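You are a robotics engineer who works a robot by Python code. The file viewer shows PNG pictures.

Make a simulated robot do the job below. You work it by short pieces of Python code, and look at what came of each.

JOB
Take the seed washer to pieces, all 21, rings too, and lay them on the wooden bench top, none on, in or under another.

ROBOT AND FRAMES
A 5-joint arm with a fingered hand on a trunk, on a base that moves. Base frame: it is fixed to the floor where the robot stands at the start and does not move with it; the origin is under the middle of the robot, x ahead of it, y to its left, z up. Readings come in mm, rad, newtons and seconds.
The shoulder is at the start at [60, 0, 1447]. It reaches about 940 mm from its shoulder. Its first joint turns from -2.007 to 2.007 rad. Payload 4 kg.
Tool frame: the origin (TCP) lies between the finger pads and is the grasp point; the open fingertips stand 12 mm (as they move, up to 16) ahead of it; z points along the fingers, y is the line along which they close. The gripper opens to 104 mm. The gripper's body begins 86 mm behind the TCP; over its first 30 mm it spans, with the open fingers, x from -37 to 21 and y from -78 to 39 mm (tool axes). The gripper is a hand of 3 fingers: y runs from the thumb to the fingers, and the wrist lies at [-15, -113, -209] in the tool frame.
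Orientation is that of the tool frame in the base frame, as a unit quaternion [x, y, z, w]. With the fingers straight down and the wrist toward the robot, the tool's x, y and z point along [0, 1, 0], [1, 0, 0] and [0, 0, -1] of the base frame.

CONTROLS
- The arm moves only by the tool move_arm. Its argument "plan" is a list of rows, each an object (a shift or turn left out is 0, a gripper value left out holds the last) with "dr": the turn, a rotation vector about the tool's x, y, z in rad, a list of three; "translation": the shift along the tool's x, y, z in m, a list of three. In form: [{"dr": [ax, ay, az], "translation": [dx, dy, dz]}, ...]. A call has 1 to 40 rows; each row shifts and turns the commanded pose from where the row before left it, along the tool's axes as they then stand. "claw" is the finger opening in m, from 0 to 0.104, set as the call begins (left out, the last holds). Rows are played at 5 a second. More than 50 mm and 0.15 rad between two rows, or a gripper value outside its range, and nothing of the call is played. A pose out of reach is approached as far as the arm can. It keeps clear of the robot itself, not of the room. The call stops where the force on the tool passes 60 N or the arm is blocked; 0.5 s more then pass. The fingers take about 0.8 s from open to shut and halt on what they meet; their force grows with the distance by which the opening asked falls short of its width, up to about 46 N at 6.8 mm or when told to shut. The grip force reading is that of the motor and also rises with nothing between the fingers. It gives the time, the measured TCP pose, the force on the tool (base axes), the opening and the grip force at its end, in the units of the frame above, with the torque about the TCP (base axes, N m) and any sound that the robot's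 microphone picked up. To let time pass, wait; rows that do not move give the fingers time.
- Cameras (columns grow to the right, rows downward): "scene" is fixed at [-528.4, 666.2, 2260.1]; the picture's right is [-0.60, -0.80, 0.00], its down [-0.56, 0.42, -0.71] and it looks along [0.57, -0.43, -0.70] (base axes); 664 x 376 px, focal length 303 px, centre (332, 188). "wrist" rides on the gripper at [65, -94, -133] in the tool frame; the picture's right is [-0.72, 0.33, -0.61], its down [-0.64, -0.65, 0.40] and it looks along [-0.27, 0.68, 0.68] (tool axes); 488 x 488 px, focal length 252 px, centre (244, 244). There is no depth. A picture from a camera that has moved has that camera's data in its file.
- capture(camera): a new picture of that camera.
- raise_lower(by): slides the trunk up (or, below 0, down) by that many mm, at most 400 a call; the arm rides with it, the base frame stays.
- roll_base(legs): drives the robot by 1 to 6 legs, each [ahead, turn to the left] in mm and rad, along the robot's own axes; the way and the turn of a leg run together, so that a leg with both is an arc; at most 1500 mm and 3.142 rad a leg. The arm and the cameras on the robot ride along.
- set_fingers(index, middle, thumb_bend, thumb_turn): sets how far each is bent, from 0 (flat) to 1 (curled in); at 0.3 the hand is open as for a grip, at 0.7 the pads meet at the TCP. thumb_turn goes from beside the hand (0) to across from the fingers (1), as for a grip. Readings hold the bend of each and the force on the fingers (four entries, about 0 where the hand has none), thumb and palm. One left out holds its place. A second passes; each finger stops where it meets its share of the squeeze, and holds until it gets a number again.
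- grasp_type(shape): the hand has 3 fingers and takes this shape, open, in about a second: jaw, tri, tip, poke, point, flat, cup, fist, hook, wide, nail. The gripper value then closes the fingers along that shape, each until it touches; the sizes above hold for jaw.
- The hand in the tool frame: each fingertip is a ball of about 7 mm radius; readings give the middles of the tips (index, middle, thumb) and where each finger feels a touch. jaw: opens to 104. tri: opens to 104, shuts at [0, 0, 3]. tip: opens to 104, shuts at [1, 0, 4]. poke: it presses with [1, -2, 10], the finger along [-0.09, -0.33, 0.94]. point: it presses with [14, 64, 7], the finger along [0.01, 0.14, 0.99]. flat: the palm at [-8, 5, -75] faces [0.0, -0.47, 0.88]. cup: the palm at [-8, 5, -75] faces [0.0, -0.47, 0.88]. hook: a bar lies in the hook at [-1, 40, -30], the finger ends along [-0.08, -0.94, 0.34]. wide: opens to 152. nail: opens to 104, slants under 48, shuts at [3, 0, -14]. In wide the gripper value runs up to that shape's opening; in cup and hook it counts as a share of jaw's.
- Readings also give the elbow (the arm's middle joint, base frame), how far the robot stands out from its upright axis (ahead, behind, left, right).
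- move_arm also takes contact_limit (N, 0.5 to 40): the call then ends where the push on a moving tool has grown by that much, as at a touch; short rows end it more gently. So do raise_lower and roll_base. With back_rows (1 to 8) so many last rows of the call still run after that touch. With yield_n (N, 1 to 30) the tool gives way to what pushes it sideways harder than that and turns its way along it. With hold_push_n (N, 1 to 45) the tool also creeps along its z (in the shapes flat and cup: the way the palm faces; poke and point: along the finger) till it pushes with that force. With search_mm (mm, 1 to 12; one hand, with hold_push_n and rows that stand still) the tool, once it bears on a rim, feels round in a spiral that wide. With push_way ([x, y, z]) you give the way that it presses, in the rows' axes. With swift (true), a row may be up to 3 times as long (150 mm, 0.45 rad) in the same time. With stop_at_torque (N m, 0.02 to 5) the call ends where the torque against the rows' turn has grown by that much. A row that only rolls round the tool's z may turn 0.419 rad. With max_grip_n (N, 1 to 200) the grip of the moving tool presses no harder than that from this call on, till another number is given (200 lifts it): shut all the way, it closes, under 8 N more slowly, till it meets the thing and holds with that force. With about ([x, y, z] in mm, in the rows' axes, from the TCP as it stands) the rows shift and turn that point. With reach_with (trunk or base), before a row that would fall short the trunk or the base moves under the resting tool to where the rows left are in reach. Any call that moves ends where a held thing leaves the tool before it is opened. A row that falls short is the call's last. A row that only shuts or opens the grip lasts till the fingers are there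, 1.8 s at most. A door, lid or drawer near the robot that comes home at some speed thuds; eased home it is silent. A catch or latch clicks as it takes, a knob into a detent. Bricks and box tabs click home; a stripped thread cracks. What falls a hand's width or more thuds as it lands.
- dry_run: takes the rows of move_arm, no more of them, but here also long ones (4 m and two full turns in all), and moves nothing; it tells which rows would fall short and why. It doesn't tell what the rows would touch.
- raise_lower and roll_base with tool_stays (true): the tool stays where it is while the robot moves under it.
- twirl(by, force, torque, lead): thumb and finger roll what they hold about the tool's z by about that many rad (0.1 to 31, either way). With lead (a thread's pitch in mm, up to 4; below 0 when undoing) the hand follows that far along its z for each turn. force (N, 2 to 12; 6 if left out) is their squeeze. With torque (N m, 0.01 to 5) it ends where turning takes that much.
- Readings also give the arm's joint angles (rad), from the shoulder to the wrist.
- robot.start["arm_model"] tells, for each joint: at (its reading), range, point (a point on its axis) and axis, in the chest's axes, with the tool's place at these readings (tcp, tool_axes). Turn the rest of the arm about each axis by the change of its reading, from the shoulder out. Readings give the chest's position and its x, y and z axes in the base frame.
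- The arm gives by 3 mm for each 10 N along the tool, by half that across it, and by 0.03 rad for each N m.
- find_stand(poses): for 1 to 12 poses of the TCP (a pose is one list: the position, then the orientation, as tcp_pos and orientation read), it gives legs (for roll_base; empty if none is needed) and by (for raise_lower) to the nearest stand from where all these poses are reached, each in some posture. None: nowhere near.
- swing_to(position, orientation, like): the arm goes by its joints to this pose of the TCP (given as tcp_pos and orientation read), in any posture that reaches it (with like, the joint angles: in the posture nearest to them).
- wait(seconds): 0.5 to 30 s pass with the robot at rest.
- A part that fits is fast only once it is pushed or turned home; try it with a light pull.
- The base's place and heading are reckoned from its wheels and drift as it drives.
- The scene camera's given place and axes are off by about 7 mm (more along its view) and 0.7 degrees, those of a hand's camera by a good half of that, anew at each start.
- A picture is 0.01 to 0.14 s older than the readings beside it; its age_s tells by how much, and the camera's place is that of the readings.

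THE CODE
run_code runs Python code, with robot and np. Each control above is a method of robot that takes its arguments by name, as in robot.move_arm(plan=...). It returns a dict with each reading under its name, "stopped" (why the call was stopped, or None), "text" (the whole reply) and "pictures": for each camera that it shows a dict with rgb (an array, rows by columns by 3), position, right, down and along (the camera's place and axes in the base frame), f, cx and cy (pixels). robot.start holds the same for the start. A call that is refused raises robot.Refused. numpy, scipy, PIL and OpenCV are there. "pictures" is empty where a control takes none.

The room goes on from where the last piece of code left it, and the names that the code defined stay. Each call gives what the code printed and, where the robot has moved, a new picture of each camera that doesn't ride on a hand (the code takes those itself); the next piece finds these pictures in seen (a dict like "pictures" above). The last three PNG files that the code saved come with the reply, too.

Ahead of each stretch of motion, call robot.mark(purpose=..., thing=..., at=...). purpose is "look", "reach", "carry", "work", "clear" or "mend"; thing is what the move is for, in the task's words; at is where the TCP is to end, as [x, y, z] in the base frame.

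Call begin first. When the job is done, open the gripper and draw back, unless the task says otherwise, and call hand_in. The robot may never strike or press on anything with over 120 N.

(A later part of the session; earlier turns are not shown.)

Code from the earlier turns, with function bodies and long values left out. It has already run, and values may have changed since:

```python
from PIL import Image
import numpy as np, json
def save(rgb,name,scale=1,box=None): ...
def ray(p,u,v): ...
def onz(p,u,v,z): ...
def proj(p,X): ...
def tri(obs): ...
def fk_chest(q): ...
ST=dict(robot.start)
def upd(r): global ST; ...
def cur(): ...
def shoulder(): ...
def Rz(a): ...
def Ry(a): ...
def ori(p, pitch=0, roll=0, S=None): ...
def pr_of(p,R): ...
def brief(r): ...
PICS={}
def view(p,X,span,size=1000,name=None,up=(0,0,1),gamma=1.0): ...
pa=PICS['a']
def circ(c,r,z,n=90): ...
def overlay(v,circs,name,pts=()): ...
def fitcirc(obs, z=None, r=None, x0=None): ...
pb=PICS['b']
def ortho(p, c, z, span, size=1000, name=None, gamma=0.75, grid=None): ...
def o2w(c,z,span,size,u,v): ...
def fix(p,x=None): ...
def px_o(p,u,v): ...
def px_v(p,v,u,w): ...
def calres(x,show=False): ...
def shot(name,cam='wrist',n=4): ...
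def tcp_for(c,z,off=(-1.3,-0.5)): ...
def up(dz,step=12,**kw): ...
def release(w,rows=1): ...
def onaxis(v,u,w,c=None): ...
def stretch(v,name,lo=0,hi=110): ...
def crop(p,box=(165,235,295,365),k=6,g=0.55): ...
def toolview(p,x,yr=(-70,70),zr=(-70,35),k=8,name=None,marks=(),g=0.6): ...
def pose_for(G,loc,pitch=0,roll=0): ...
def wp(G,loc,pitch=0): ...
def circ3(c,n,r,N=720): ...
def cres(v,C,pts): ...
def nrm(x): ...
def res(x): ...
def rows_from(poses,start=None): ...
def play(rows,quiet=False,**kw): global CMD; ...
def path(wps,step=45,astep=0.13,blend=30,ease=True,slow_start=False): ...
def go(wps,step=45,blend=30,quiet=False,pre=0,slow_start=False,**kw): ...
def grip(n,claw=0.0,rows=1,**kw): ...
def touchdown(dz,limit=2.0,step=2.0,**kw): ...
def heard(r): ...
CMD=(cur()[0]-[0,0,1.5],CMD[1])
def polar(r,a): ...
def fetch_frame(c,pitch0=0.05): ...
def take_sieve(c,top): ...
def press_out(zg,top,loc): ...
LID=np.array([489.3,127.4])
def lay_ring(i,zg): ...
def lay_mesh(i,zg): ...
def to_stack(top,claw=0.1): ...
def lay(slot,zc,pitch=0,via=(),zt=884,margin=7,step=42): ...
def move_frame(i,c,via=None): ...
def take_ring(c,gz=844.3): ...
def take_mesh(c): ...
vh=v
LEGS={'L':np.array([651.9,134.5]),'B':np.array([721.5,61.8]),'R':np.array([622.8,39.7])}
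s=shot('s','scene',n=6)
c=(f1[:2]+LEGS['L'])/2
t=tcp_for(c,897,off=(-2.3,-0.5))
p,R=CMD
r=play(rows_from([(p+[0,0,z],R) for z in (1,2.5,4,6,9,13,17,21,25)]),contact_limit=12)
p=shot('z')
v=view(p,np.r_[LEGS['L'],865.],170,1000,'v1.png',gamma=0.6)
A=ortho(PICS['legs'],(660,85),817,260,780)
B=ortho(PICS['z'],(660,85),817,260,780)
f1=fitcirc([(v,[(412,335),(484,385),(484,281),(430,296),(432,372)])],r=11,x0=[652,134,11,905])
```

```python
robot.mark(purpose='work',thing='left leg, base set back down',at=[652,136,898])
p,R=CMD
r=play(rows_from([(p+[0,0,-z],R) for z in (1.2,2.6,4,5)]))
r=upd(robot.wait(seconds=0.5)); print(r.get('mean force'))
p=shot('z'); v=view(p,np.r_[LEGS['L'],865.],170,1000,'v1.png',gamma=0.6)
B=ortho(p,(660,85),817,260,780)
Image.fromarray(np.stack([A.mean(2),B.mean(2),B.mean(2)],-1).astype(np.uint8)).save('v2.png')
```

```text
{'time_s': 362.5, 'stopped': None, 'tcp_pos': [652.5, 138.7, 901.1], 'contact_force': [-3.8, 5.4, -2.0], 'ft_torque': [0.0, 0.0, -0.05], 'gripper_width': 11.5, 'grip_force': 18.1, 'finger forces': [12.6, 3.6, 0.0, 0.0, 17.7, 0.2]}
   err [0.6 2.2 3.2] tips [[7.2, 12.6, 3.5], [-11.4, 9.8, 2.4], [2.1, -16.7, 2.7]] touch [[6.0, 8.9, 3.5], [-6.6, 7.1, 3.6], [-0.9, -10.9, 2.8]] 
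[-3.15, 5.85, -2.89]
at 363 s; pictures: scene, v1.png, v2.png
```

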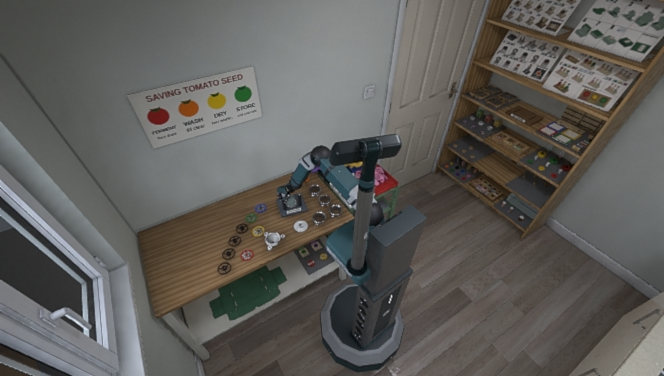

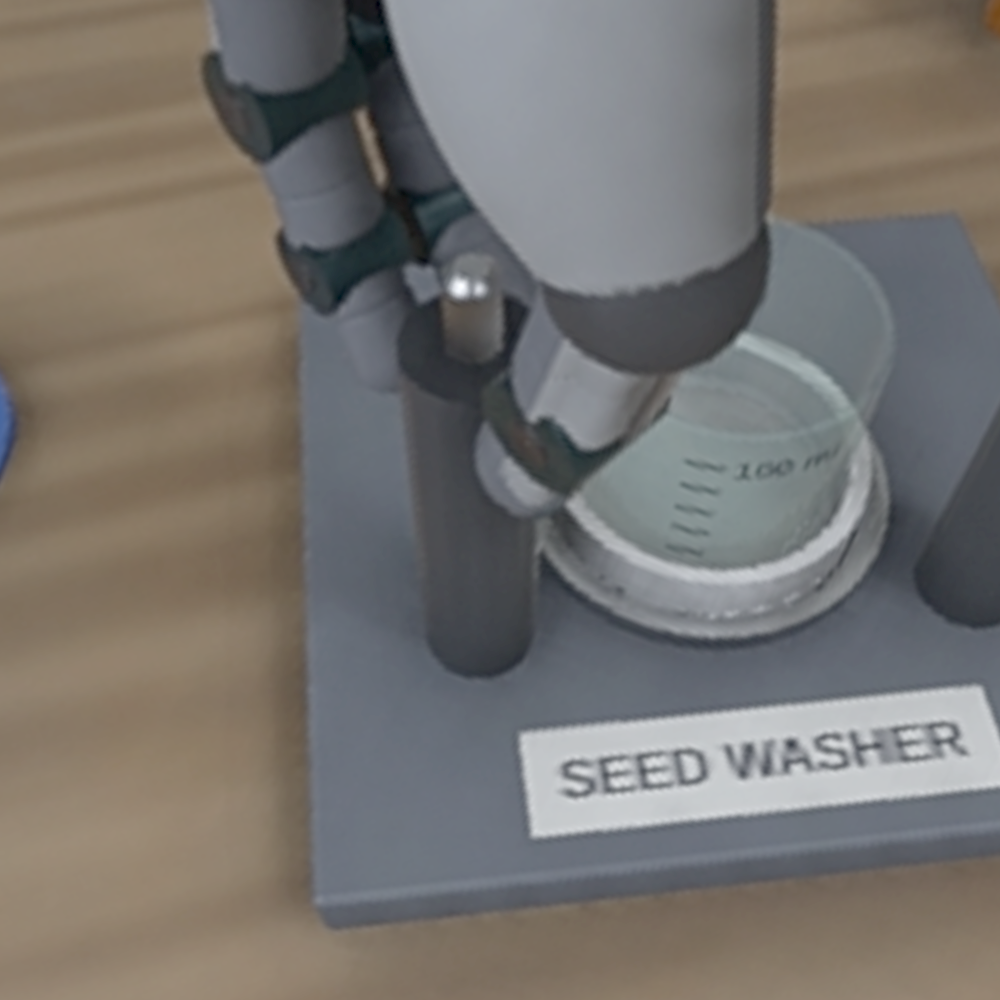

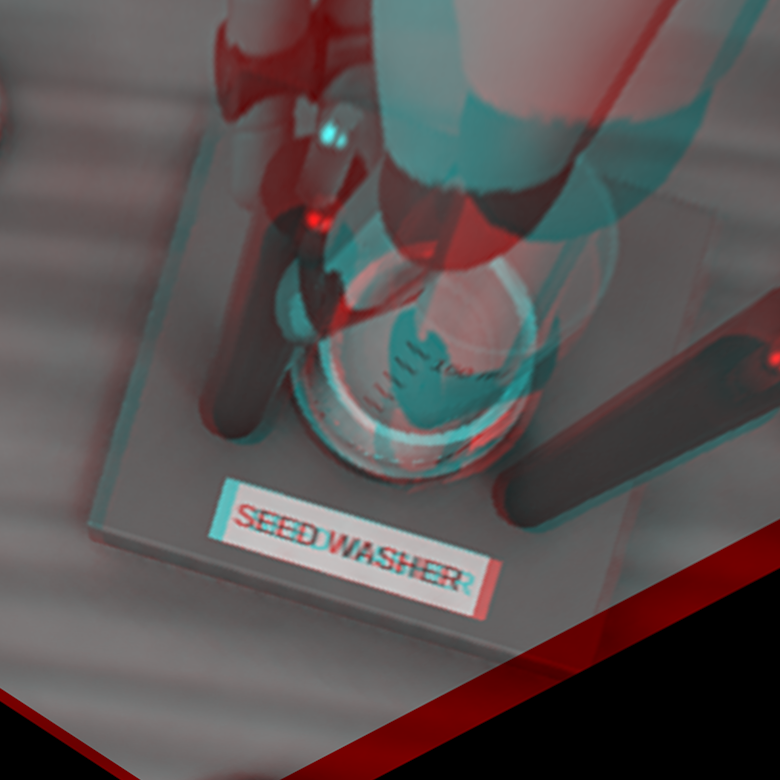

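```python
p,R=CMD
r=play(rows_from([(p+np.array([-1.2,4.5,0])*f,R) for f in (0.4,0.8,1)]))
r=upd(robot.grasp_type(shape='tip')); print(r['text'])
p=shot('z',n=8); v=view(p,np.r_[LEGS['L'],865.],170,1000,'v1.png',gamma=0.6)
B=ortho(p,(660,85),817,260,780)
Image.fromarray(np.stack([A.mean(2),B.mean(2),B.mean(2)],-1).astype(np.uint8)).save('v2.png')
```

```text
{'time_s': 364.0, 'stopped': None, 'tcp_pos': [653.2, 137.5, 899.6], 'contact_force': [-0.1, -0.4, -3.0], 'ft_torque': [-0.04, -0.04, -0.06], 'gripper_width': 12.8, 'grip_force': 18.2, 'finger forces': [12.2, 6.0, 0.1, 0.0, 16.6, 0.0]}
   err [ 2.5 -3.5  1.7] tips [[7.2, 12.6, 3.5], [-11.4, 9.8, 2.4], [1.1, -15.4, 3.2]] touch [[6.0, 9.7, 4.4], [-7.4, 7.2, 2.5], [-0.1, -10.7, 2.8]] 
time_s: 364.9
tcp_pos: [651.4, 139.4, 900.1]
orientation: [0.632, 0.775, 0.002, -0.001]
contact_force: [-0.4, -0.7, 0.7]
ft_torque: [0.01, -0.04, -0.01]
gripper_width: 95.0
grip_force: 0.0
shape: tip
bend: [0.33, 0.91, 0.34, 0.98]
finger forces: [0.1, 0.0, 0.1, 0.1, 0.1, 0.0]
fingertips: [[1.0, 54.0, 3.8], [-8.9, -4.5, -43.4], [0.1, -57.9, 2.0]]
joint angles: [-0.208, 0.935, 0.0, 1.721, 0.0, -0.164, 0.005]
elbow: [350.9, 63.4, 1402.8]
trunk travel left (down, up): [-748.0, 242.0]
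robot x, y, heading: [-3.4, -3.2, 0.001]
stands out: [715.0, 286.0, 326.0, 326.0]
chest position: [-0.7, 0.6, 1234.1]
chest axes: [[1.0, 0.0003, 0.0], [-0.0003, 1.0, -0.0002], [0.0, 0.0002, 1.0]]
at 369 s; pictures: scene, v1.png, v2.png
```

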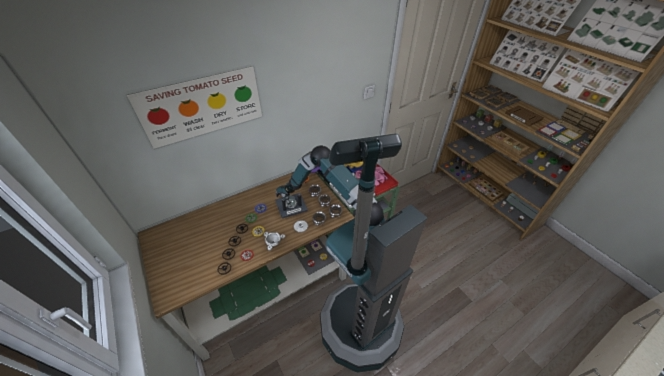

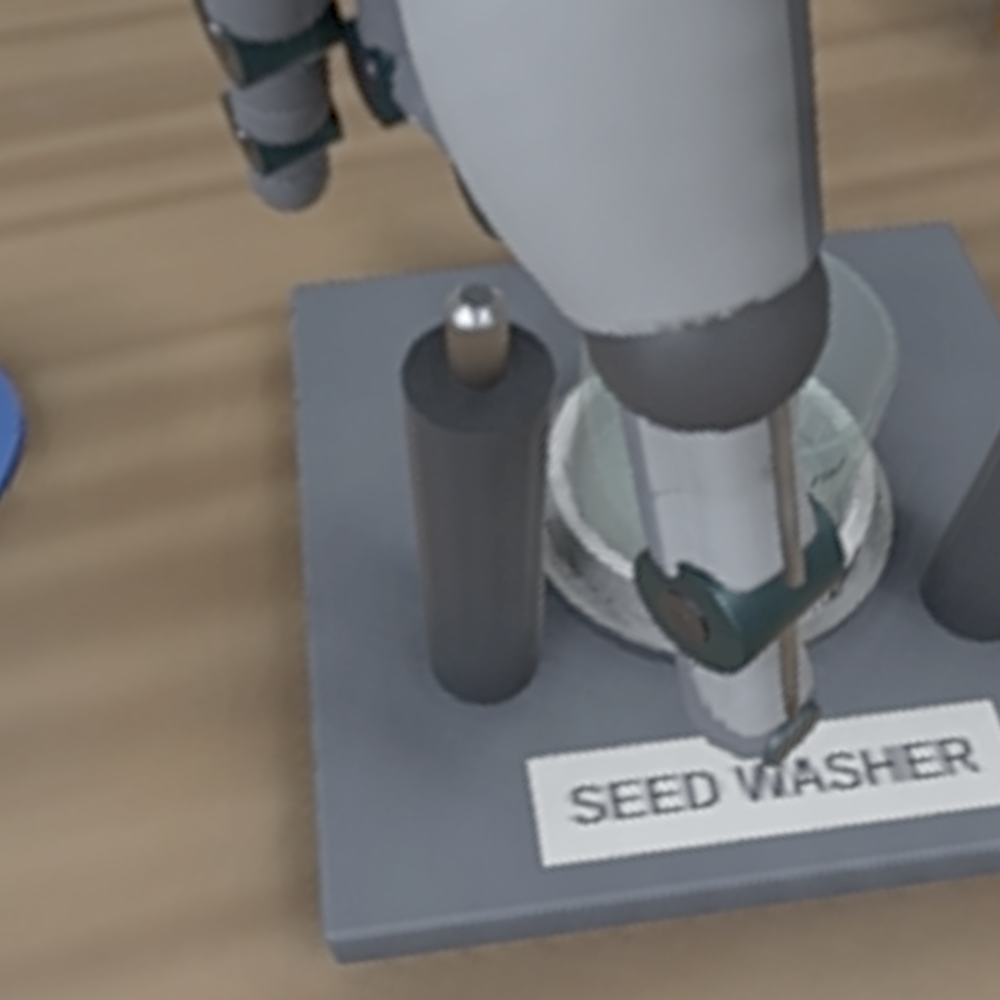

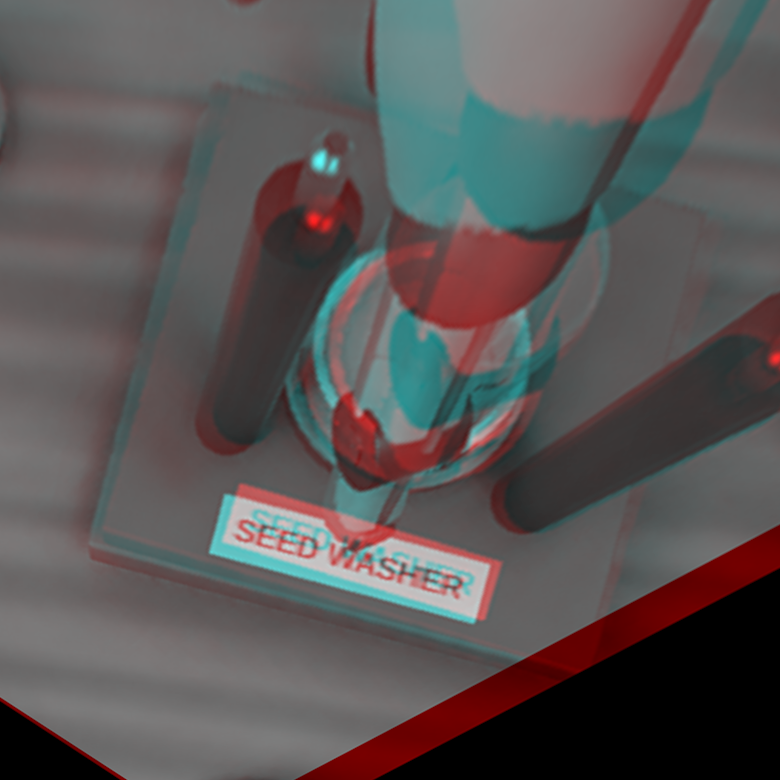

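```python
f1=fitcirc([(v,[(402,375),(555,372),(479,432),(423,335),(533,332),(425,413),(535,412)])],z=904.5)[0]; print(f1)
cL=f1[:2]; PICS['pre']=PICS['z']
CMD=cur()
t=tcp_for(cL,899,off=(0.5,-0.5))
robot.mark(purpose='work',thing='left leg, turned to undo it',at=t.tolist())
r=play(rows_from([(t,ori(t))]*4),claw=0.034,max_grip_n=200)
p=shot('t0',n=8); v=view(p,np.r_[cL,865.],130,800,'v1.png',gamma=0.5)
r=upd(robot.twirl(by=-1.5,force=10)); print(r['text'])
p=shot('t1',n=8); v=view(p,np.r_[cL,865.],130,800,'v2.png',gamma=0.5)
```

```text
[647.9 139.4  10.7 904.5]
{'time_s': 370.8, 'stopped': None, 'tcp_pos': [648.6, 139.3, 898.8], 'contact_force': [-0.1, 0.6, 0.7], 'ft_torque': [0.02, 0.02, -0.02], 'gripper_width': 39.6, 'grip_force': 17.4, 'finger forces': [0.0, 0.0, 0.0, 0.0, 0.0, 0.0]}
   err [ 0.1  0.3 -0.2] tips [[0.1, 27.1, 4.1], [-9.0, -4.1, -46.9], [-0.6, -26.4, 2.8]] touch None 
time_s: 378.6
tcp_pos: [648.5, 139.4, 898.8]
orientation: [0.631, 0.776, 0.0, 0.0]
contact_force: [0.3, -0.1, -0.4]
mean force: [0.61, 0.05, 0.34]
ft_torque: [0.02, -0.02, 0.02]
gripper_width: 22.5
grip_force: 0.1
shape: tip
bend: [0.61, 0.95, 0.64, 1.0]
finger forces: [0.0, 0.1, 0.0, 0.1, 0.1, 0.0]
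fingertips: [[8.3, 18.3, 4.2], [-8.6, -2.6, -50.7], [-8.3, -18.2, 3.7]]
joint angles: [-0.208, 0.934, 0.0, 1.731, 0.0, -0.171, 0.002]
elbow: [348.4, 63.4, 1410.1]
trunk travel left (down, up): [-748.0, 242.0]
robot x, y, heading: [-3.3, -3.2, 0.001]
stands out: [694.0, 286.0, 326.0, 326.0]
chest position: [-0.7, 0.5, 1234.0]
chest axes: [[1.0, 0.0001, 0.0], [-0.0001, 1.0, -0.0001], [0.0, 0.0001, 1.0]]
fingers rolled: -0.925
strokes: 2
stopped: it turns too hard, or the strokes slip, at about 0.17 N m
at 379 s; pictures: scene, v1.png, v2.png
```

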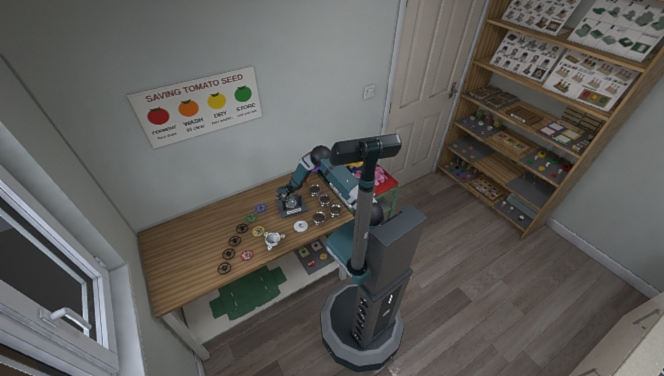

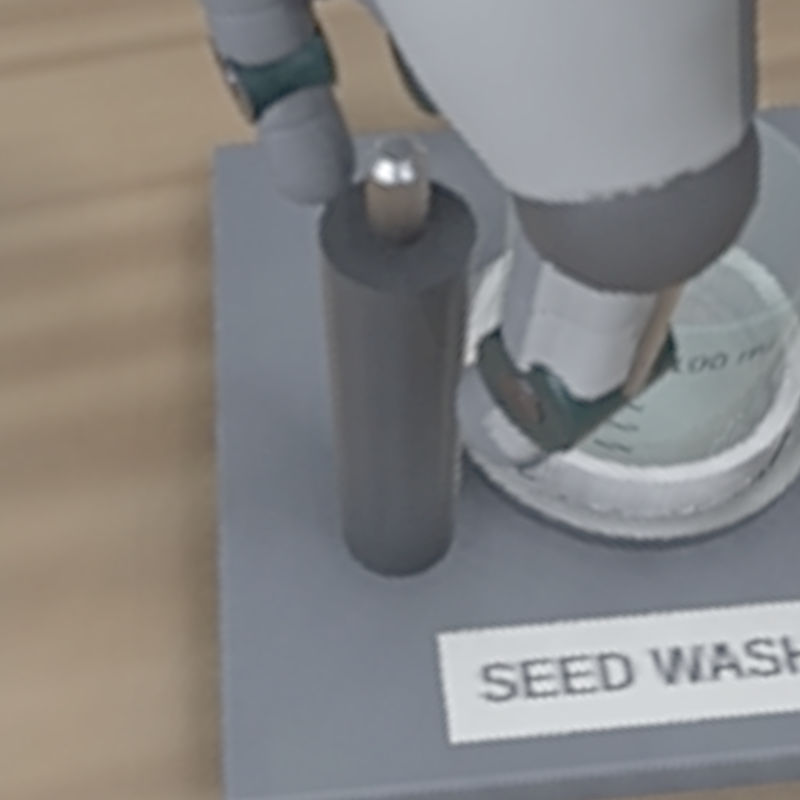

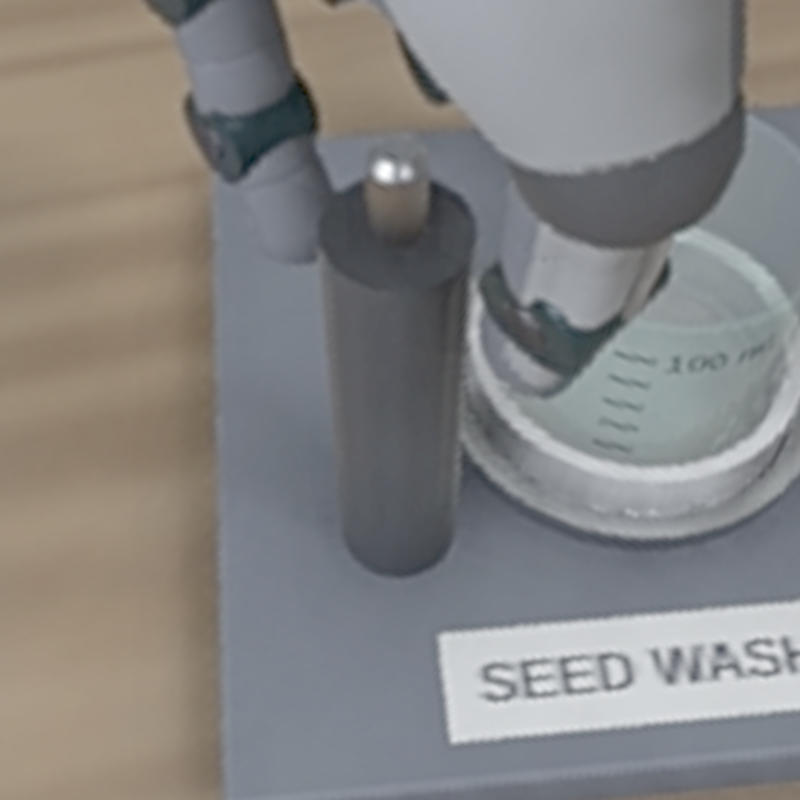

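```python
ortho(PICS['t1'],(660,85),818,260,1040,'v1.png',grid=20)
vq=view(PICS['pull1'],(664,82,845),110,1000,'v2.png',gamma=0.7)
vr=view(PICS['a'],(665,79,845),110,1000,'v3.png',gamma=0.7)
```

```text
at 379 s; pictures: v1.png, v2.png, v3.png
```

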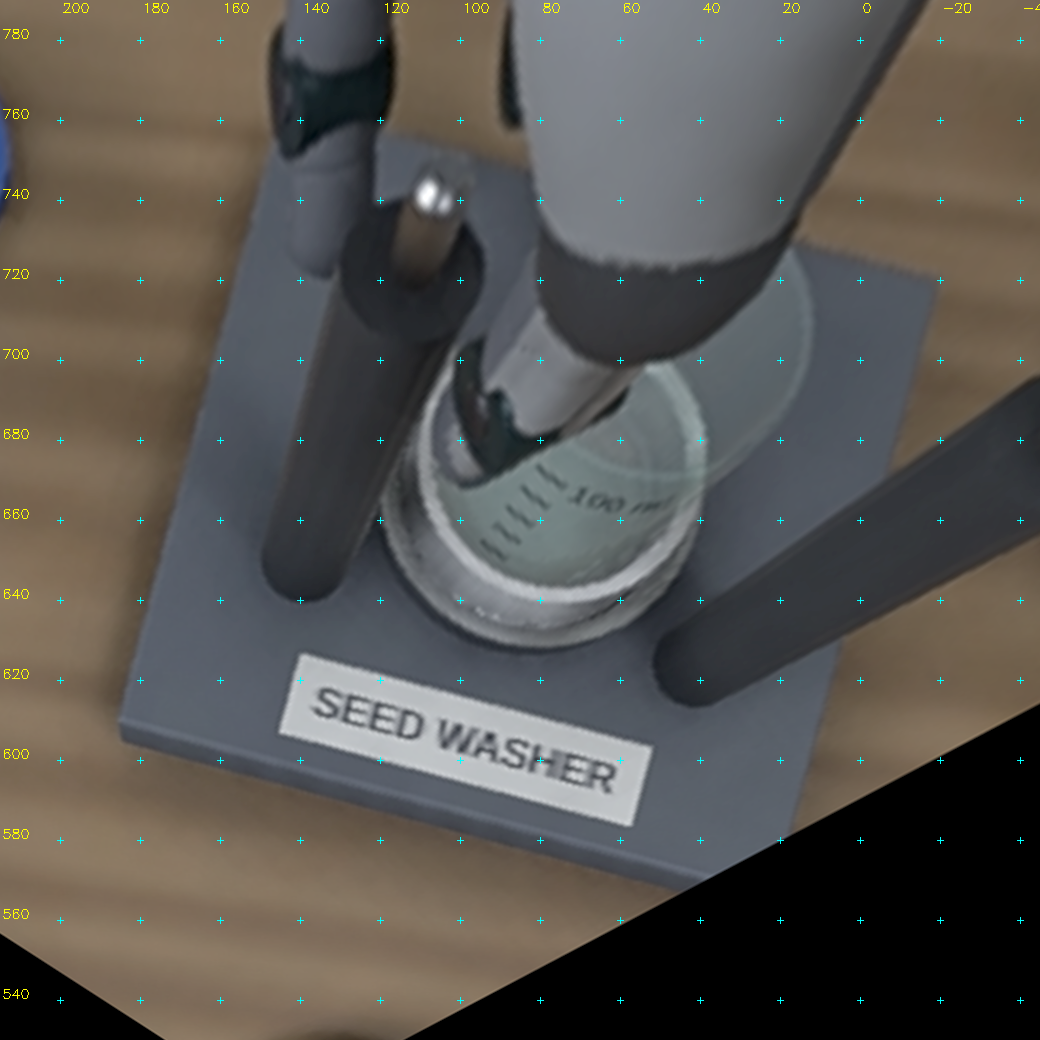

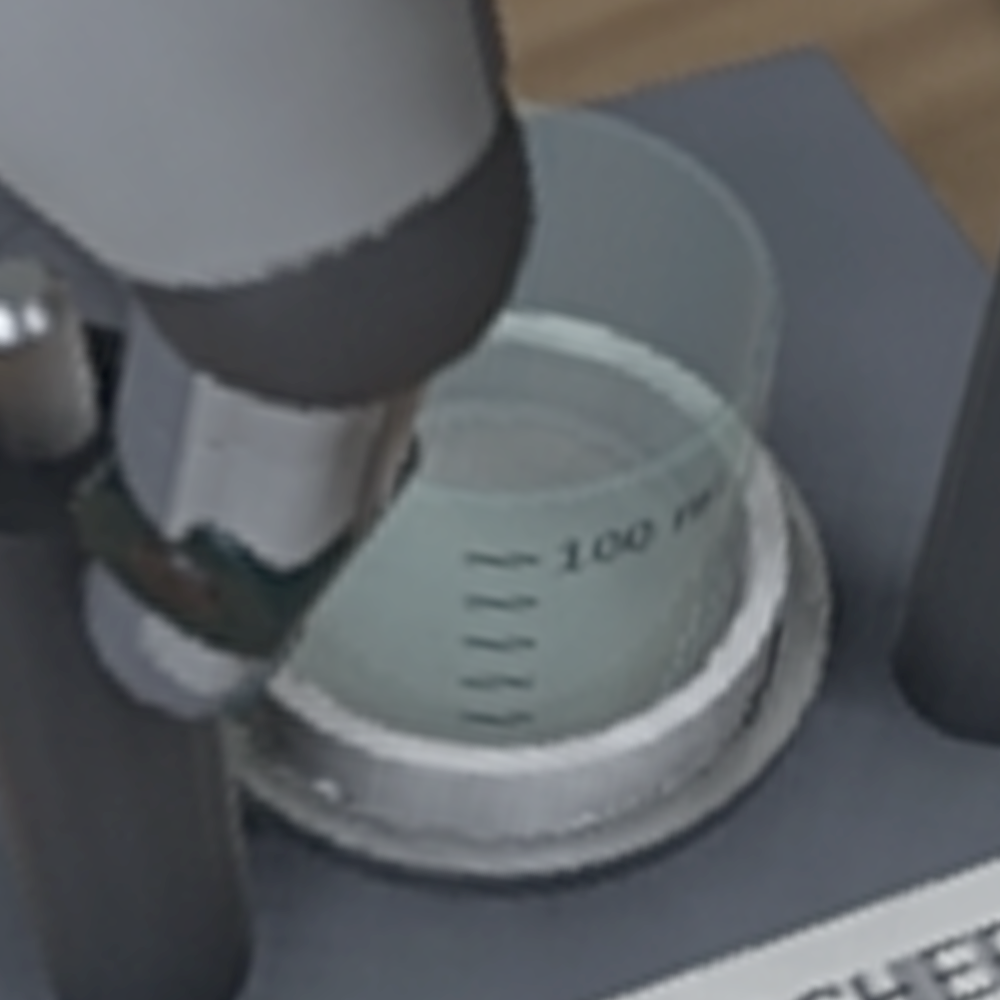

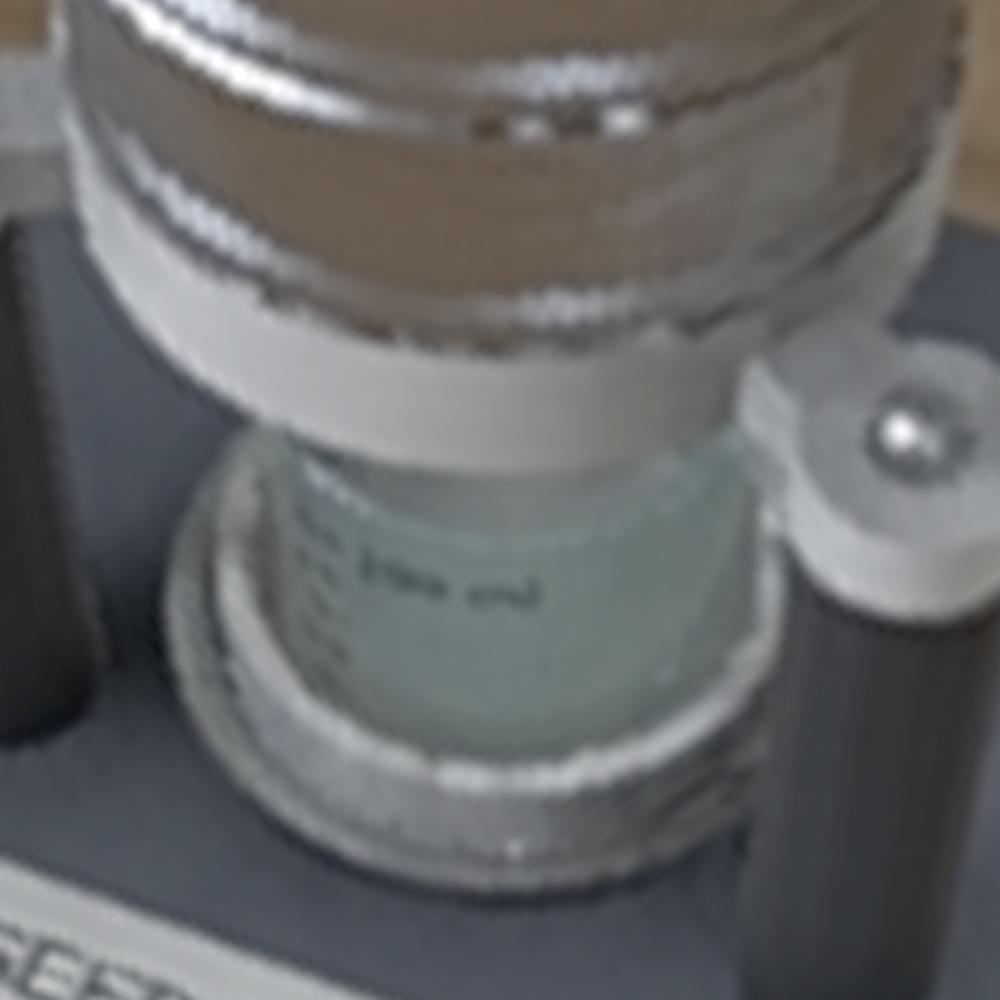

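```python
# base top height from label corners seen in several pictures
print(tri([(PICS['a'],*px_o(pa,617,846)),(PICS['b'],*px_o(pb,611,856)),(vh,771,1078)]),tri([(PICS['a'],*px_o(pa,268,739)),(PICS['b'],*px_o(pb,262,750)),(vh,319,1078)]))
vy=view(PICS['y'],np.r_[488.5,127.85,835.],150,900)
print('FL top',tri([(vy,77,172),(PICS['b'],*px_o(pb,106,733)),(PICS['a'],*px_o(pa,112,720))]),'bottom',onaxis(vy,90,220,np.array([613.6,180.7])),'top',onaxis(vy,77,172,np.array([613.6,180.7])))
BT=818.0; BC=np.array([663.7,82.8]); BA=np.radians(-14.6)
LEGS={'L':np.array([648,139.4]),'R':np.array([622.6,42.0]),'B':BC+58.6*np.array([np.cos(BA),np.sin(BA)])}
def seg(a,b,ra,rb,n=6): return [np.r_[np.array(a,float)*(1-f)+np.array(b,float)*f,ra*(1-f)+rb*f] for f in np.linspace(0,1,n)]
def hand(my):
    S=[];tag=[]
    def add(L,t): S.extend(L); tag.extend([t]*len(L))
    add(seg((0,-17,3),(0,-31,-20),7.5,10),'th'); add(seg((0,-31,-20),(0,-40,-48),10,14),'b'); add(seg((0,-40,-48),(0,-38,-85),15,22),'b')
    add(seg((1,17,4),(3,32,-5),7,8.5),'ix'); add(seg((3,32,-5),(6,44,-28),8.5,9.5),'b'); add(seg((6,44,-28),(10,38,-72),9.5,12),'b')
    f=(my-17)/42
    dip=(-12,32+30*f,-5-9*f); pip=(-13,44+19*f,-28-11*f)
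    add(seg((-11,my,4),dip,7,8.5),'mi'); add(seg(dip,pip,8.5,9.5),'b'); add(seg(pip,(-15,38,-78),9.5,12),'b')
    for x in (-12,0): add(seg((x,25,-88),(x,-45,-108),22,24),'b')
    add(seg((-12,-30,-112),(-15,-113,-209),32,45,8),'b'); add([np.array([65,-94,-133,26.])],'b'); add(seg((10,-70,-140),(65,-94,-133),15,15),'b')
    return np.array(S),np.array(tag)
def cyl_d(P,c,r,z0,z1):
    dr=np.linalg.norm(P[:,:2]-c,axis=1)-r; dz=np.maximum(P[:,2]-z1,z0-P[:,2])
    return np.where((dr>0)&(dz>0),np.hypot(dr,dz),np.maximum(dr,dz))
OBST=[(np.array([681,-110.]),41,800,835),(np.array([565,-107.]),41,800,835),(np.array([447,-106.]),41,800,835),(np.array([462,10.]),41,800,835),(LID,41,800,825),(np.array([480,318.]),71,800,845),(np.array([800,-108.]),30,800,846)]
def evalpose(name,pitch,roll,my,others,beaker):
    c=LEGS[name]; PL=np.array([0.5,0,3.5]); R=pose_for(np.r_[c,840],PL,pitch,roll)[1]
    m=R@(np.array([-11,my,4.])-PL); h=7-m[2]
    if h<9: return None
    G=np.r_[c,BT+h]; p,R=pose_for(G,PL,pitch,roll); S,tag=hand(my); P=p+S[:,:3]@R.T; rad=S[:,3]
    M=G+m; u=np.array([np.cos(BA),np.sin(BA)]); w=np.array([-u[1],u[0]]); edge=min(78-abs((M[:2]-BC)@u),83-abs((M[:2]-BC)@w))
    b=tag=='b'
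    own=min((cyl_d(P[b],c,11,BT,904.5)-rad[b]).min(),(cyl_d(P[b],c,4,BT,921)-rad[b]).min())
    ob=OBST+[(LEGS[o],11,BT,905) for o in others]+[(LEGS[o],4,BT,921) for o in others]+([(BC,28,BT,876),(BC,37,BT,824)] if beaker else [])
    oth=min((cyl_d(P,*o)-rad).min() for o in ob)
    nm=np.ones(len(P),bool); nm[np.where(tag=='mi')[0][0]]=False
    floor=(P[:,2]-rad-BT); fl=floor[(tag!='mi')].min(); flm=floor[nm&(tag=='mi')].min()
    inc=np.degrees(np.arcsin(-R[2,1])); tau=np.degrees(np.arcsin(R[2,0])); hd=np.degrees(np.arctan2(R[1,1],R[0,1]))
    return dict(pitch=round(pitch,2),roll=round(roll,2),my=my,h=round(h,1),inc=round(inc),tau=round(tau),hd=round(hd),lever=round(np.linalg.norm(m[:2])),edge=round(edge),own=round(own),oth=round(oth),fl=round(fl),flm=round(flm,1))
def search(name,others,beaker,top=5):
    out=[]
    for pitch in np.arange(-0.7,0.91,0.1):
        for roll in np.arange(-1.6,1.61,0.1):
            for my in (40,50,59):
                e=evalpose(name,pitch,roll,my,others,beaker)
                if e and abs(e['inc'])<=26: out.append((min(e['edge']-2,e['own']+3,e['oth'],e['fl']*1.5,12)-abs(e['inc'])*0.15,e))
    out.sort(key=lambda x:-x[0]); print(name,others,beaker)
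    for s_,e in out[:top]: print('  %.1f'%s_,{k:float(x) for k,x in e.items()})
search('R',['L','B'],True); search('L',['B'],True); search('L',['B'],False); search('B',['L'],True); search('B',[],False)
```

```text
(array([583.7,  55.8, 820.6]), [0.5, 0.9, 1.2]) (array([609.6, 142.4, 821.4]), [0.5, 0.4, 0.7])
FL top (array([614.4, 181.3, 818.7]), [0.5, 0.7, 1.1]) bottom [613.5 181.7 804.5] top [613.6 181.1 818.6]
R ['L', 'B'] True
  9.8 {'pitch': -0.0, 'roll': 0.6, 'my': 50.0, 'h': 15.6, 'inc': 5.0, 'tau': 20.0, 'hd': -26.0, 'lever': 51.0, 'edge': 13.0, 'own': 8.0, 'oth': 12.0, 'fl': 7.0, 'flm': 2.5}
  9.1 {'pitch': -0.0, 'roll': 0.7, 'my': 40.0, 'h': 16.4, 'inc': 6.0, 'tau': 23.0, 'hd': -31.0, 'lever': 41.0, 'edge': 12.0, 'own': 9.0, 'oth': 13.0, 'fl': 7.0, 'flm': 2.0}
  8.7 {'pitch': 0.1, 'roll': 0.7, 'my': 40.0, 'h': 13.6, 'inc': 2.0, 'tau': 26.0, 'hd': -30.0, 'lever': 41.0, 'edge': 13.0, 'own': 11.0, 'oth': 13.0, 'fl': 6.0, 'flm': 2.1}
  8.2 {'pitch': -0.0, 'roll': 0.6, 'my': 40.0, 'h': 14.7, 'inc': 5.0, 'tau': 20.0, 'hd': -26.0, 'lever': 41.0, 'edge': 15.0, 'own': 8.0, 'oth': 12.0, 'fl': 6.0, 'flm': 2.1}
  8.2 {'pitch': -0.0, 'roll': 0.6, 'my': 59.0, 'h': 16.3, 'inc': 5.0, 'tau': 20.0, 'hd': -26.0, 'lever': 59.0, 'edge': 11.0, 'own': 9.0, 'oth': 12.0, 'fl': 8.0, 'flm': 3.0}
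L ['B'] True
  1.9 {'pitch': -0.2, 'roll': 0.5, 'my': 59.0, 'h': 24.1, 'inc': 14.0, 'tau': 12.0, 'hd': -13.0, 'lever': 58.0, 'edge': 42.0, 'own': 1.0, 'oth': 6.0, 'fl': 13.0, 'flm': 2.9}
  1.7 {'pitch': -0.1, 'roll': 0.5, 'my': 59.0, 'h': 19.2, 'inc': 9.0, 'tau': 14.0, 'hd': -13.0, 'lever': 59.0, 'edge': 41.0, 'own': 4.0, 'oth': 3.0, 'fl': 9.0, 'flm': 3.0}
  1.1 {'pitch': -0.2, 'roll': 0.4, 'my': 59.0, 'h': 22.7, 'inc': 13.0, 'tau': 10.0, 'hd': -8.0, 'lever': 58.0, 'edge': 37.0, 'own': 0.0, 'oth': 10.0, 'fl': 12.0, 'flm': 3.0}
  0.8 {'pitch': -0.1, 'roll': 0.4, 'my': 50.0, 'h': 16.4, 'inc': 8.0, 'tau': 12.0, 'hd': -8.0, 'lever': 50.0, 'edge': 37.0, 'own': -1.0, 'oth': 6.0, 'fl': 7.0, 'flm': 2.6}
  0.8 {'pitch': -0.1, 'roll': 0.4, 'my': 59.0, 'h': 17.6, 'inc': 8.0, 'tau': 12.0, 'hd': -8.0, 'lever': 59.0, 'edge': 36.0, 'own': -1.0, 'oth': 9.0, 'fl': 8.0, 'flm': 3.1}
L ['B'] False
  12.0 {'pitch': 0.3, 'roll': 1.0, 'my': 40.0, 'h': 15.3, 'inc': 0.0, 'tau': 43.0, 'hd': -33.0, 'lever': 41.0, 'edge': 52.0, 'own': 13.0, 'oth': 27.0, 'fl': 8.0, 'flm': 1.6}
  12.0 {'pitch': 0.3, 'roll': 1.0, 'my': 50.0, 'h': 15.3, 'inc': 0.0, 'tau': 43.0, 'hd': -33.0, 'lever': 51.0, 'edge': 55.0, 'own': 13.0, 'oth': 23.0, 'fl': 8.0, 'flm': 1.9}
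  12.0 {'pitch': 0.3, 'roll': 1.0, 'my': 59.0, 'h': 15.3, 'inc': 0.0, 'tau': 43.0, 'hd': -33.0, 'lever': 60.0, 'edge': 54.0, 'own': 13.0, 'oth': 18.0, 'fl': 8.0, 'flm': 2.2}
  11.8 {'pitch': 0.4, 'roll': 1.1, 'my': 50.0, 'h': 15.6, 'inc': -1.0, 'tau': 50.0, 'hd': -36.0, 'lever': 51.0, 'edge': 57.0, 'own': 13.0, 'oth': 25.0, 'fl': 8.0, 'flm': 1.6}
  11.8 {'pitch': 0.4, 'roll': 1.1, 'my': 59.0, 'h': 15.5, 'inc': -1.0, 'tau': 50.0, 'hd': -36.0, 'lever': 60.0, 'edge': 55.0, 'own': 13.0, 'oth': 20.0, 'fl': 8.0, 'flm': 1.8}
B ['L'] True
  -0.9 {'pitch': -0.1, 'roll': -1.4, 'my': 50.0, 'h': 23.7, 'inc': 26.0, 'tau': -31.0, 'hd': 70.0, 'lever': 49.0, 'edge': 5.0, 'own': 2.0, 'oth': 3.0, 'fl': 6.0, 'flm': 1.7}
  -0.9 {'pitch': -0.1, 'roll': -1.4, 'my': 59.0, 'h': 27.7, 'inc': 26.0, 'tau': -31.0, 'hd': 70.0, 'lever': 56.0, 'edge': 5.0, 'own': 2.0, 'oth': 5.0, 'fl': 10.0, 'flm': 2.2}
  -3.6 {'pitch': -0.1, 'roll': -1.3, 'my': 50.0, 'h': 21.8, 'inc': 24.0, 'tau': -30.0, 'hd': 66.0, 'lever': 49.0, 'edge': 2.0, 'own': 3.0, 'oth': 1.0, 'fl': 6.0, 'flm': 1.8}
  -3.9 {'pitch': -0.1, 'roll': -1.4, 'my': 40.0, 'h': 19.2, 'inc': 26.0, 'tau': -31.0, 'hd': 70.0, 'lever': 40.0, 'edge': 6.0, 'own': 2.0, 'oth': 0.0, 'fl': 2.0, 'flm': 1.1}
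  -4.6 {'pitch': -0.1, 'roll': -1.3, 'my': 40.0, 'h': 17.8, 'inc': 24.0, 'tau': -30.0, 'hd': 66.0, 'lever': 40.0, 'edge': 3.0, 'own': 3.0, 'oth': -1.0, 'fl': 2.0, 'flm': 1.3}
B [] False
  2.2 {'pitch': 0.2, 'roll': -1.6, 'my': 59.0, 'h': 23.2, 'inc': 25.0, 'tau': -48.0, 'hd': 71.0, 'lever': 58.0, 'edge': 8.0, 'own': 8.0, 'oth': 64.0, 'fl': 4.0, 'flm': 1.5}
  -0.6 {'pitch': 0.1, 'roll': -1.5, 'my': 50.0, 'h': 19.7, 'inc': 24.0, 'tau': -43.0, 'hd': 69.0, 'lever': 50.0, 'edge': 6.0, 'own': 7.0, 'oth': 80.0, 'fl': 2.0, 'flm': 1.4}
  -0.6 {'pitch': 0.1, 'roll': -1.5, 'my': 59.0, 'h': 23.3, 'inc': 24.0, 'tau': -43.0, 'hd': 69.0, 'lever': 58.0, 'edge': 5.0, 'own': 7.0, 'oth': 83.0, 'fl': 5.0, 'flm': 1.8}
  -0.9 {'pitch': -0.1, 'roll': -1.4, 'my': 40.0, 'h': 19.2, 'inc': 26.0, 'tau': -31.0, 'hd': 70.0, 'lever': 40.0, 'edge': 6.0, 'own': 2.0, 'oth': 114.0, 'fl': 2.0, 'flm': 1.1}
  -0.9 {'pitch': -0.1, 'roll': -1.4, 'my': 50.0, 'h': 23.7, 'inc': 26.0, 'tau': -31.0, 'hd': 70.0, 'lever': 49.0, 'edge': 5.0, 'own': 2.0, 'oth': 118.0, 'fl': 6.0, 'flm': 1.7}
at 379 s; pictures: none, as the robot has not moved
```

```python
BT=819.0
for pitch,roll in [(0.1,0.65),(-0.1,0.65),(0.2,0.8),(0.0,0.8),(0.3,0.9),(0.1,0.9),(0.35,1.0),(0.15,1.0),(0.45,1.1),(0.25,1.1)]:
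    for my in (45,57):
        e=evalpose('R',pitch,roll,my,['L','B'],True); print({k:float(x) for k,x in e.items()} if e else None)
```

```text
{'pitch': 0.1, 'roll': 0.65, 'my': 45.0, 'h': 12.7, 'inc': 1.0, 'tau': 24.0, 'hd': -28.0, 'lever': 46.0, 'edge': 13.0, 'own': 11.0, 'oth': 12.0, 'fl': 5.0, 'flm': 2.3}
{'pitch': 0.1, 'roll': 0.65, 'my': 57.0, 'h': 12.8, 'inc': 1.0, 'tau': 24.0, 'hd': -28.0, 'lever': 58.0, 'edge': 10.0, 'own': 11.0, 'oth': 12.0, 'fl': 5.0, 'flm': 2.8}
{'pitch': -0.1, 'roll': 0.65, 'my': 45.0, 'h': 19.4, 'inc': 11.0, 'tau': 18.0, 'hd': -29.0, 'lever': 45.0, 'edge': 12.0, 'own': 6.0, 'oth': 14.0, 'fl': 9.0, 'flm': 2.2}
{'pitch': -0.1, 'roll': 0.65, 'my': 57.0, 'h': 21.6, 'inc': 11.0, 'tau': 18.0, 'hd': -29.0, 'lever': 56.0, 'edge': 9.0, 'own': 6.0, 'oth': 15.0, 'fl': 11.0, 'flm': 2.8}
{'pitch': 0.2, 'roll': 0.8, 'my': 45.0, 'h': 12.8, 'inc': -1.0, 'tau': 32.0, 'hd': -35.0, 'lever': 46.0, 'edge': 9.0, 'own': 12.0, 'oth': 14.0, 'fl': 5.0, 'flm': 2.1}
{'pitch': 0.2, 'roll': 0.8, 'my': 57.0, 'h': 12.6, 'inc': -1.0, 'tau': 32.0, 'hd': -35.0, 'lever': 58.0, 'edge': 5.0, 'own': 12.0, 'oth': 14.0, 'fl': 5.0, 'flm': 2.6}
{'pitch': 0.0, 'roll': 0.8, 'my': 45.0, 'h': 19.0, 'inc': 8.0, 'tau': 26.0, 'hd': -35.0, 'lever': 45.0, 'edge': 8.0, 'own': 9.0, 'oth': 16.0, 'fl': 9.0, 'flm': 2.1}
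{'pitch': 0.0, 'roll': 0.8, 'my': 57.0, 'h': 20.7, 'inc': 8.0, 'tau': 26.0, 'hd': -35.0, 'lever': 57.0, 'edge': 4.0, 'own': 9.0, 'oth': 17.0, 'fl': 11.0, 'flm': 2.6}
{'pitch': 0.3, 'roll': 0.9, 'my': 45.0, 'h': 12.4, 'inc': -3.0, 'tau': 39.0, 'hd': -39.0, 'lever': 46.0, 'edge': 7.0, 'own': 12.0, 'oth': 15.0, 'fl': 4.0, 'flm': 2.0}
{'pitch': 0.3, 'roll': 0.9, 'my': 57.0, 'h': 11.8, 'inc': -3.0, 'tau': 39.0, 'hd': -39.0, 'lever': 58.0, 'edge': 2.0, 'own': 12.0, 'oth': 15.0, 'fl': 4.0, 'flm': 2.3}
{'pitch': 0.1, 'roll': 0.9, 'my': 45.0, 'h': 18.3, 'inc': 6.0, 'tau': 32.0, 'hd': -39.0, 'lever': 45.0, 'edge': 7.0, 'own': 11.0, 'oth': 17.0, 'fl': 9.0, 'flm': 2.0}
{'pitch': 0.1, 'roll': 0.9, 'my': 57.0, 'h': 19.5, 'inc': 6.0, 'tau': 32.0, 'hd': -39.0, 'lever': 57.0, 'edge': 2.0, 'own': 11.0, 'oth': 17.0, 'fl': 11.0, 'flm': 2.5}
{'pitch': 0.35, 'roll': 1.0, 'my': 45.0, 'h': 13.9, 'inc': -2.0, 'tau': 45.0, 'hd': -42.0, 'lever': 46.0, 'edge': 5.0, 'own': 12.0, 'oth': 17.0, 'fl': 6.0, 'flm': 1.7}
{'pitch': 0.35, 'roll': 1.0, 'my': 57.0, 'h': 13.5, 'inc': -2.0, 'tau': 45.0, 'hd': -42.0, 'lever': 58.0, 'edge': 0.0, 'own': 12.0, 'oth': 17.0, 'fl': 5.0, 'flm': 2.1}
{'pitch': 0.15, 'roll': 1.0, 'my': 45.0, 'h': 19.4, 'inc': 6.0, 'tau': 37.0, 'hd': -42.0, 'lever': 45.0, 'edge': 5.0, 'own': 11.0, 'oth': 18.0, 'fl': 9.0, 'flm': 1.8}
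{'pitch': 0.15, 'roll': 1.0, 'my': 57.0, 'h': 20.7, 'inc': 6.0, 'tau': 37.0, 'hd': -42.0, 'lever': 57.0, 'edge': -1.0, 'own': 11.0, 'oth': 19.0, 'fl': 11.0, 'flm': 2.3}
{'pitch': 0.45, 'roll': 1.1, 'my': 45.0, 'h': 14.3, 'inc': -3.0, 'tau': 52.0, 'hd': -45.0, 'lever': 46.0, 'edge': 4.0, 'own': 13.0, 'oth': 18.0, 'fl': 6.0, 'flm': 1.4}
{'pitch': 0.45, 'roll': 1.1, 'my': 57.0, 'h': 13.7, 'inc': -3.0, 'tau': 52.0, 'hd': -45.0, 'lever': 58.0, 'edge': -2.0, 'own': 13.0, 'oth': 18.0, 'fl': 5.0, 'flm': 1.7}
{'pitch': 0.25, 'roll': 1.1, 'my': 45.0, 'h': 19.6, 'inc': 5.0, 'tau': 44.0, 'hd': -46.0, 'lever': 45.0, 'edge': 4.0, 'own': 13.0, 'oth': 19.0, 'fl': 8.0, 'flm': 1.6}
{'pitch': 0.25, 'roll': 1.1, 'my': 57.0, 'h': 20.7, 'inc': 5.0, 'tau': 44.0, 'hd': -46.0, 'lever': 57.0, 'edge': -2.0, 'own': 13.0, 'oth': 20.0, 'fl': 10.0, 'flm': 2.0}
at 379 s; pictures: none, as the robot has not moved
```

```python
PL=np.array([0.5,0,3.5])
def wq(G,pitch,roll,loc=PL): return np.r_[pose_for(G,loc,pitch,roll)[0],pitch,roll]
CMD=cur(); p=CMD[0]
robot.mark(purpose='reach',thing='right leg',at=[622,42,833])
r=go([(p[0],p[1],948),wq(np.r_[LEGS['R'],946],0.15,0.7)],pre=1,slow_start=True,claw=0.046,blend=20)
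r=upd(robot.set_fingers(middle=0.37)); print(r['text'])
p=shot('z',n=6); v=view(p,np.r_[LEGS['R'],880.],220,1000,'v1.png',gamma=0.7); save(p['rgb'],'w.png',2)
```

```text
{'time_s': 381.8, 'stopped': None, 'tcp_pos': [620.9, 41.4, 951.5], 'contact_force': [0.1, 0.0, 0.1], 'ft_torque': [0.02, 0.0, -0.01], 'gripper_width': 44.6, 'grip_force': 0.0, 'finger forces': [0.0, 0.1, 0.0, 0.0, 0.1, 0.0]}
   err [-0.6  1.1  2.6] tips [[0.0, 29.2, 4.5], [-8.8, -4.0, -46.9], [0.3, -31.2, 2.8]] touch None 
time_s: 383.1
tcp_pos: [620.9, 41.2, 951.3]
orientation: [0.84, 0.487, 0.21, -0.109]
contact_force: [0.4, 0.7, 0.5]
mean force: [0.06, -0.01, 0.14]
ft_torque: [-0.01, -0.03, -0.02]
gripper_width: 46.2
grip_force: 0.1
shape: fingers
bend: [0.52, 0.54, 0.54, 1.0]
finger forces: [0.0, 0.0, 0.0, 0.0, 0.0, 0.0]
fingertips: [[0.8, 30.2, 3.8], [-10.7, 33.3, -5.8], [0.3, -31.2, 2.8]]
joint angles: [-0.012, 0.763, 0.0, 2.073, 0.0, -0.496, 0.696]
elbow: [321.6, 2.9, 1454.5]
trunk travel left (down, up): [-748.0, 242.0]
robot x, y, heading: [-3.3, -3.2, 0.001]
stands out: [674.0, 286.0, 326.0, 326.0]
chest position: [-0.6, 0.5, 1234.0]
chest axes: [[1.0, 0.0, 0.0], [0.0, 1.0, -0.0001], [0.0, 0.0001, 1.0]]
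at 383 s; pictures: scene, v1.png, w.png
```

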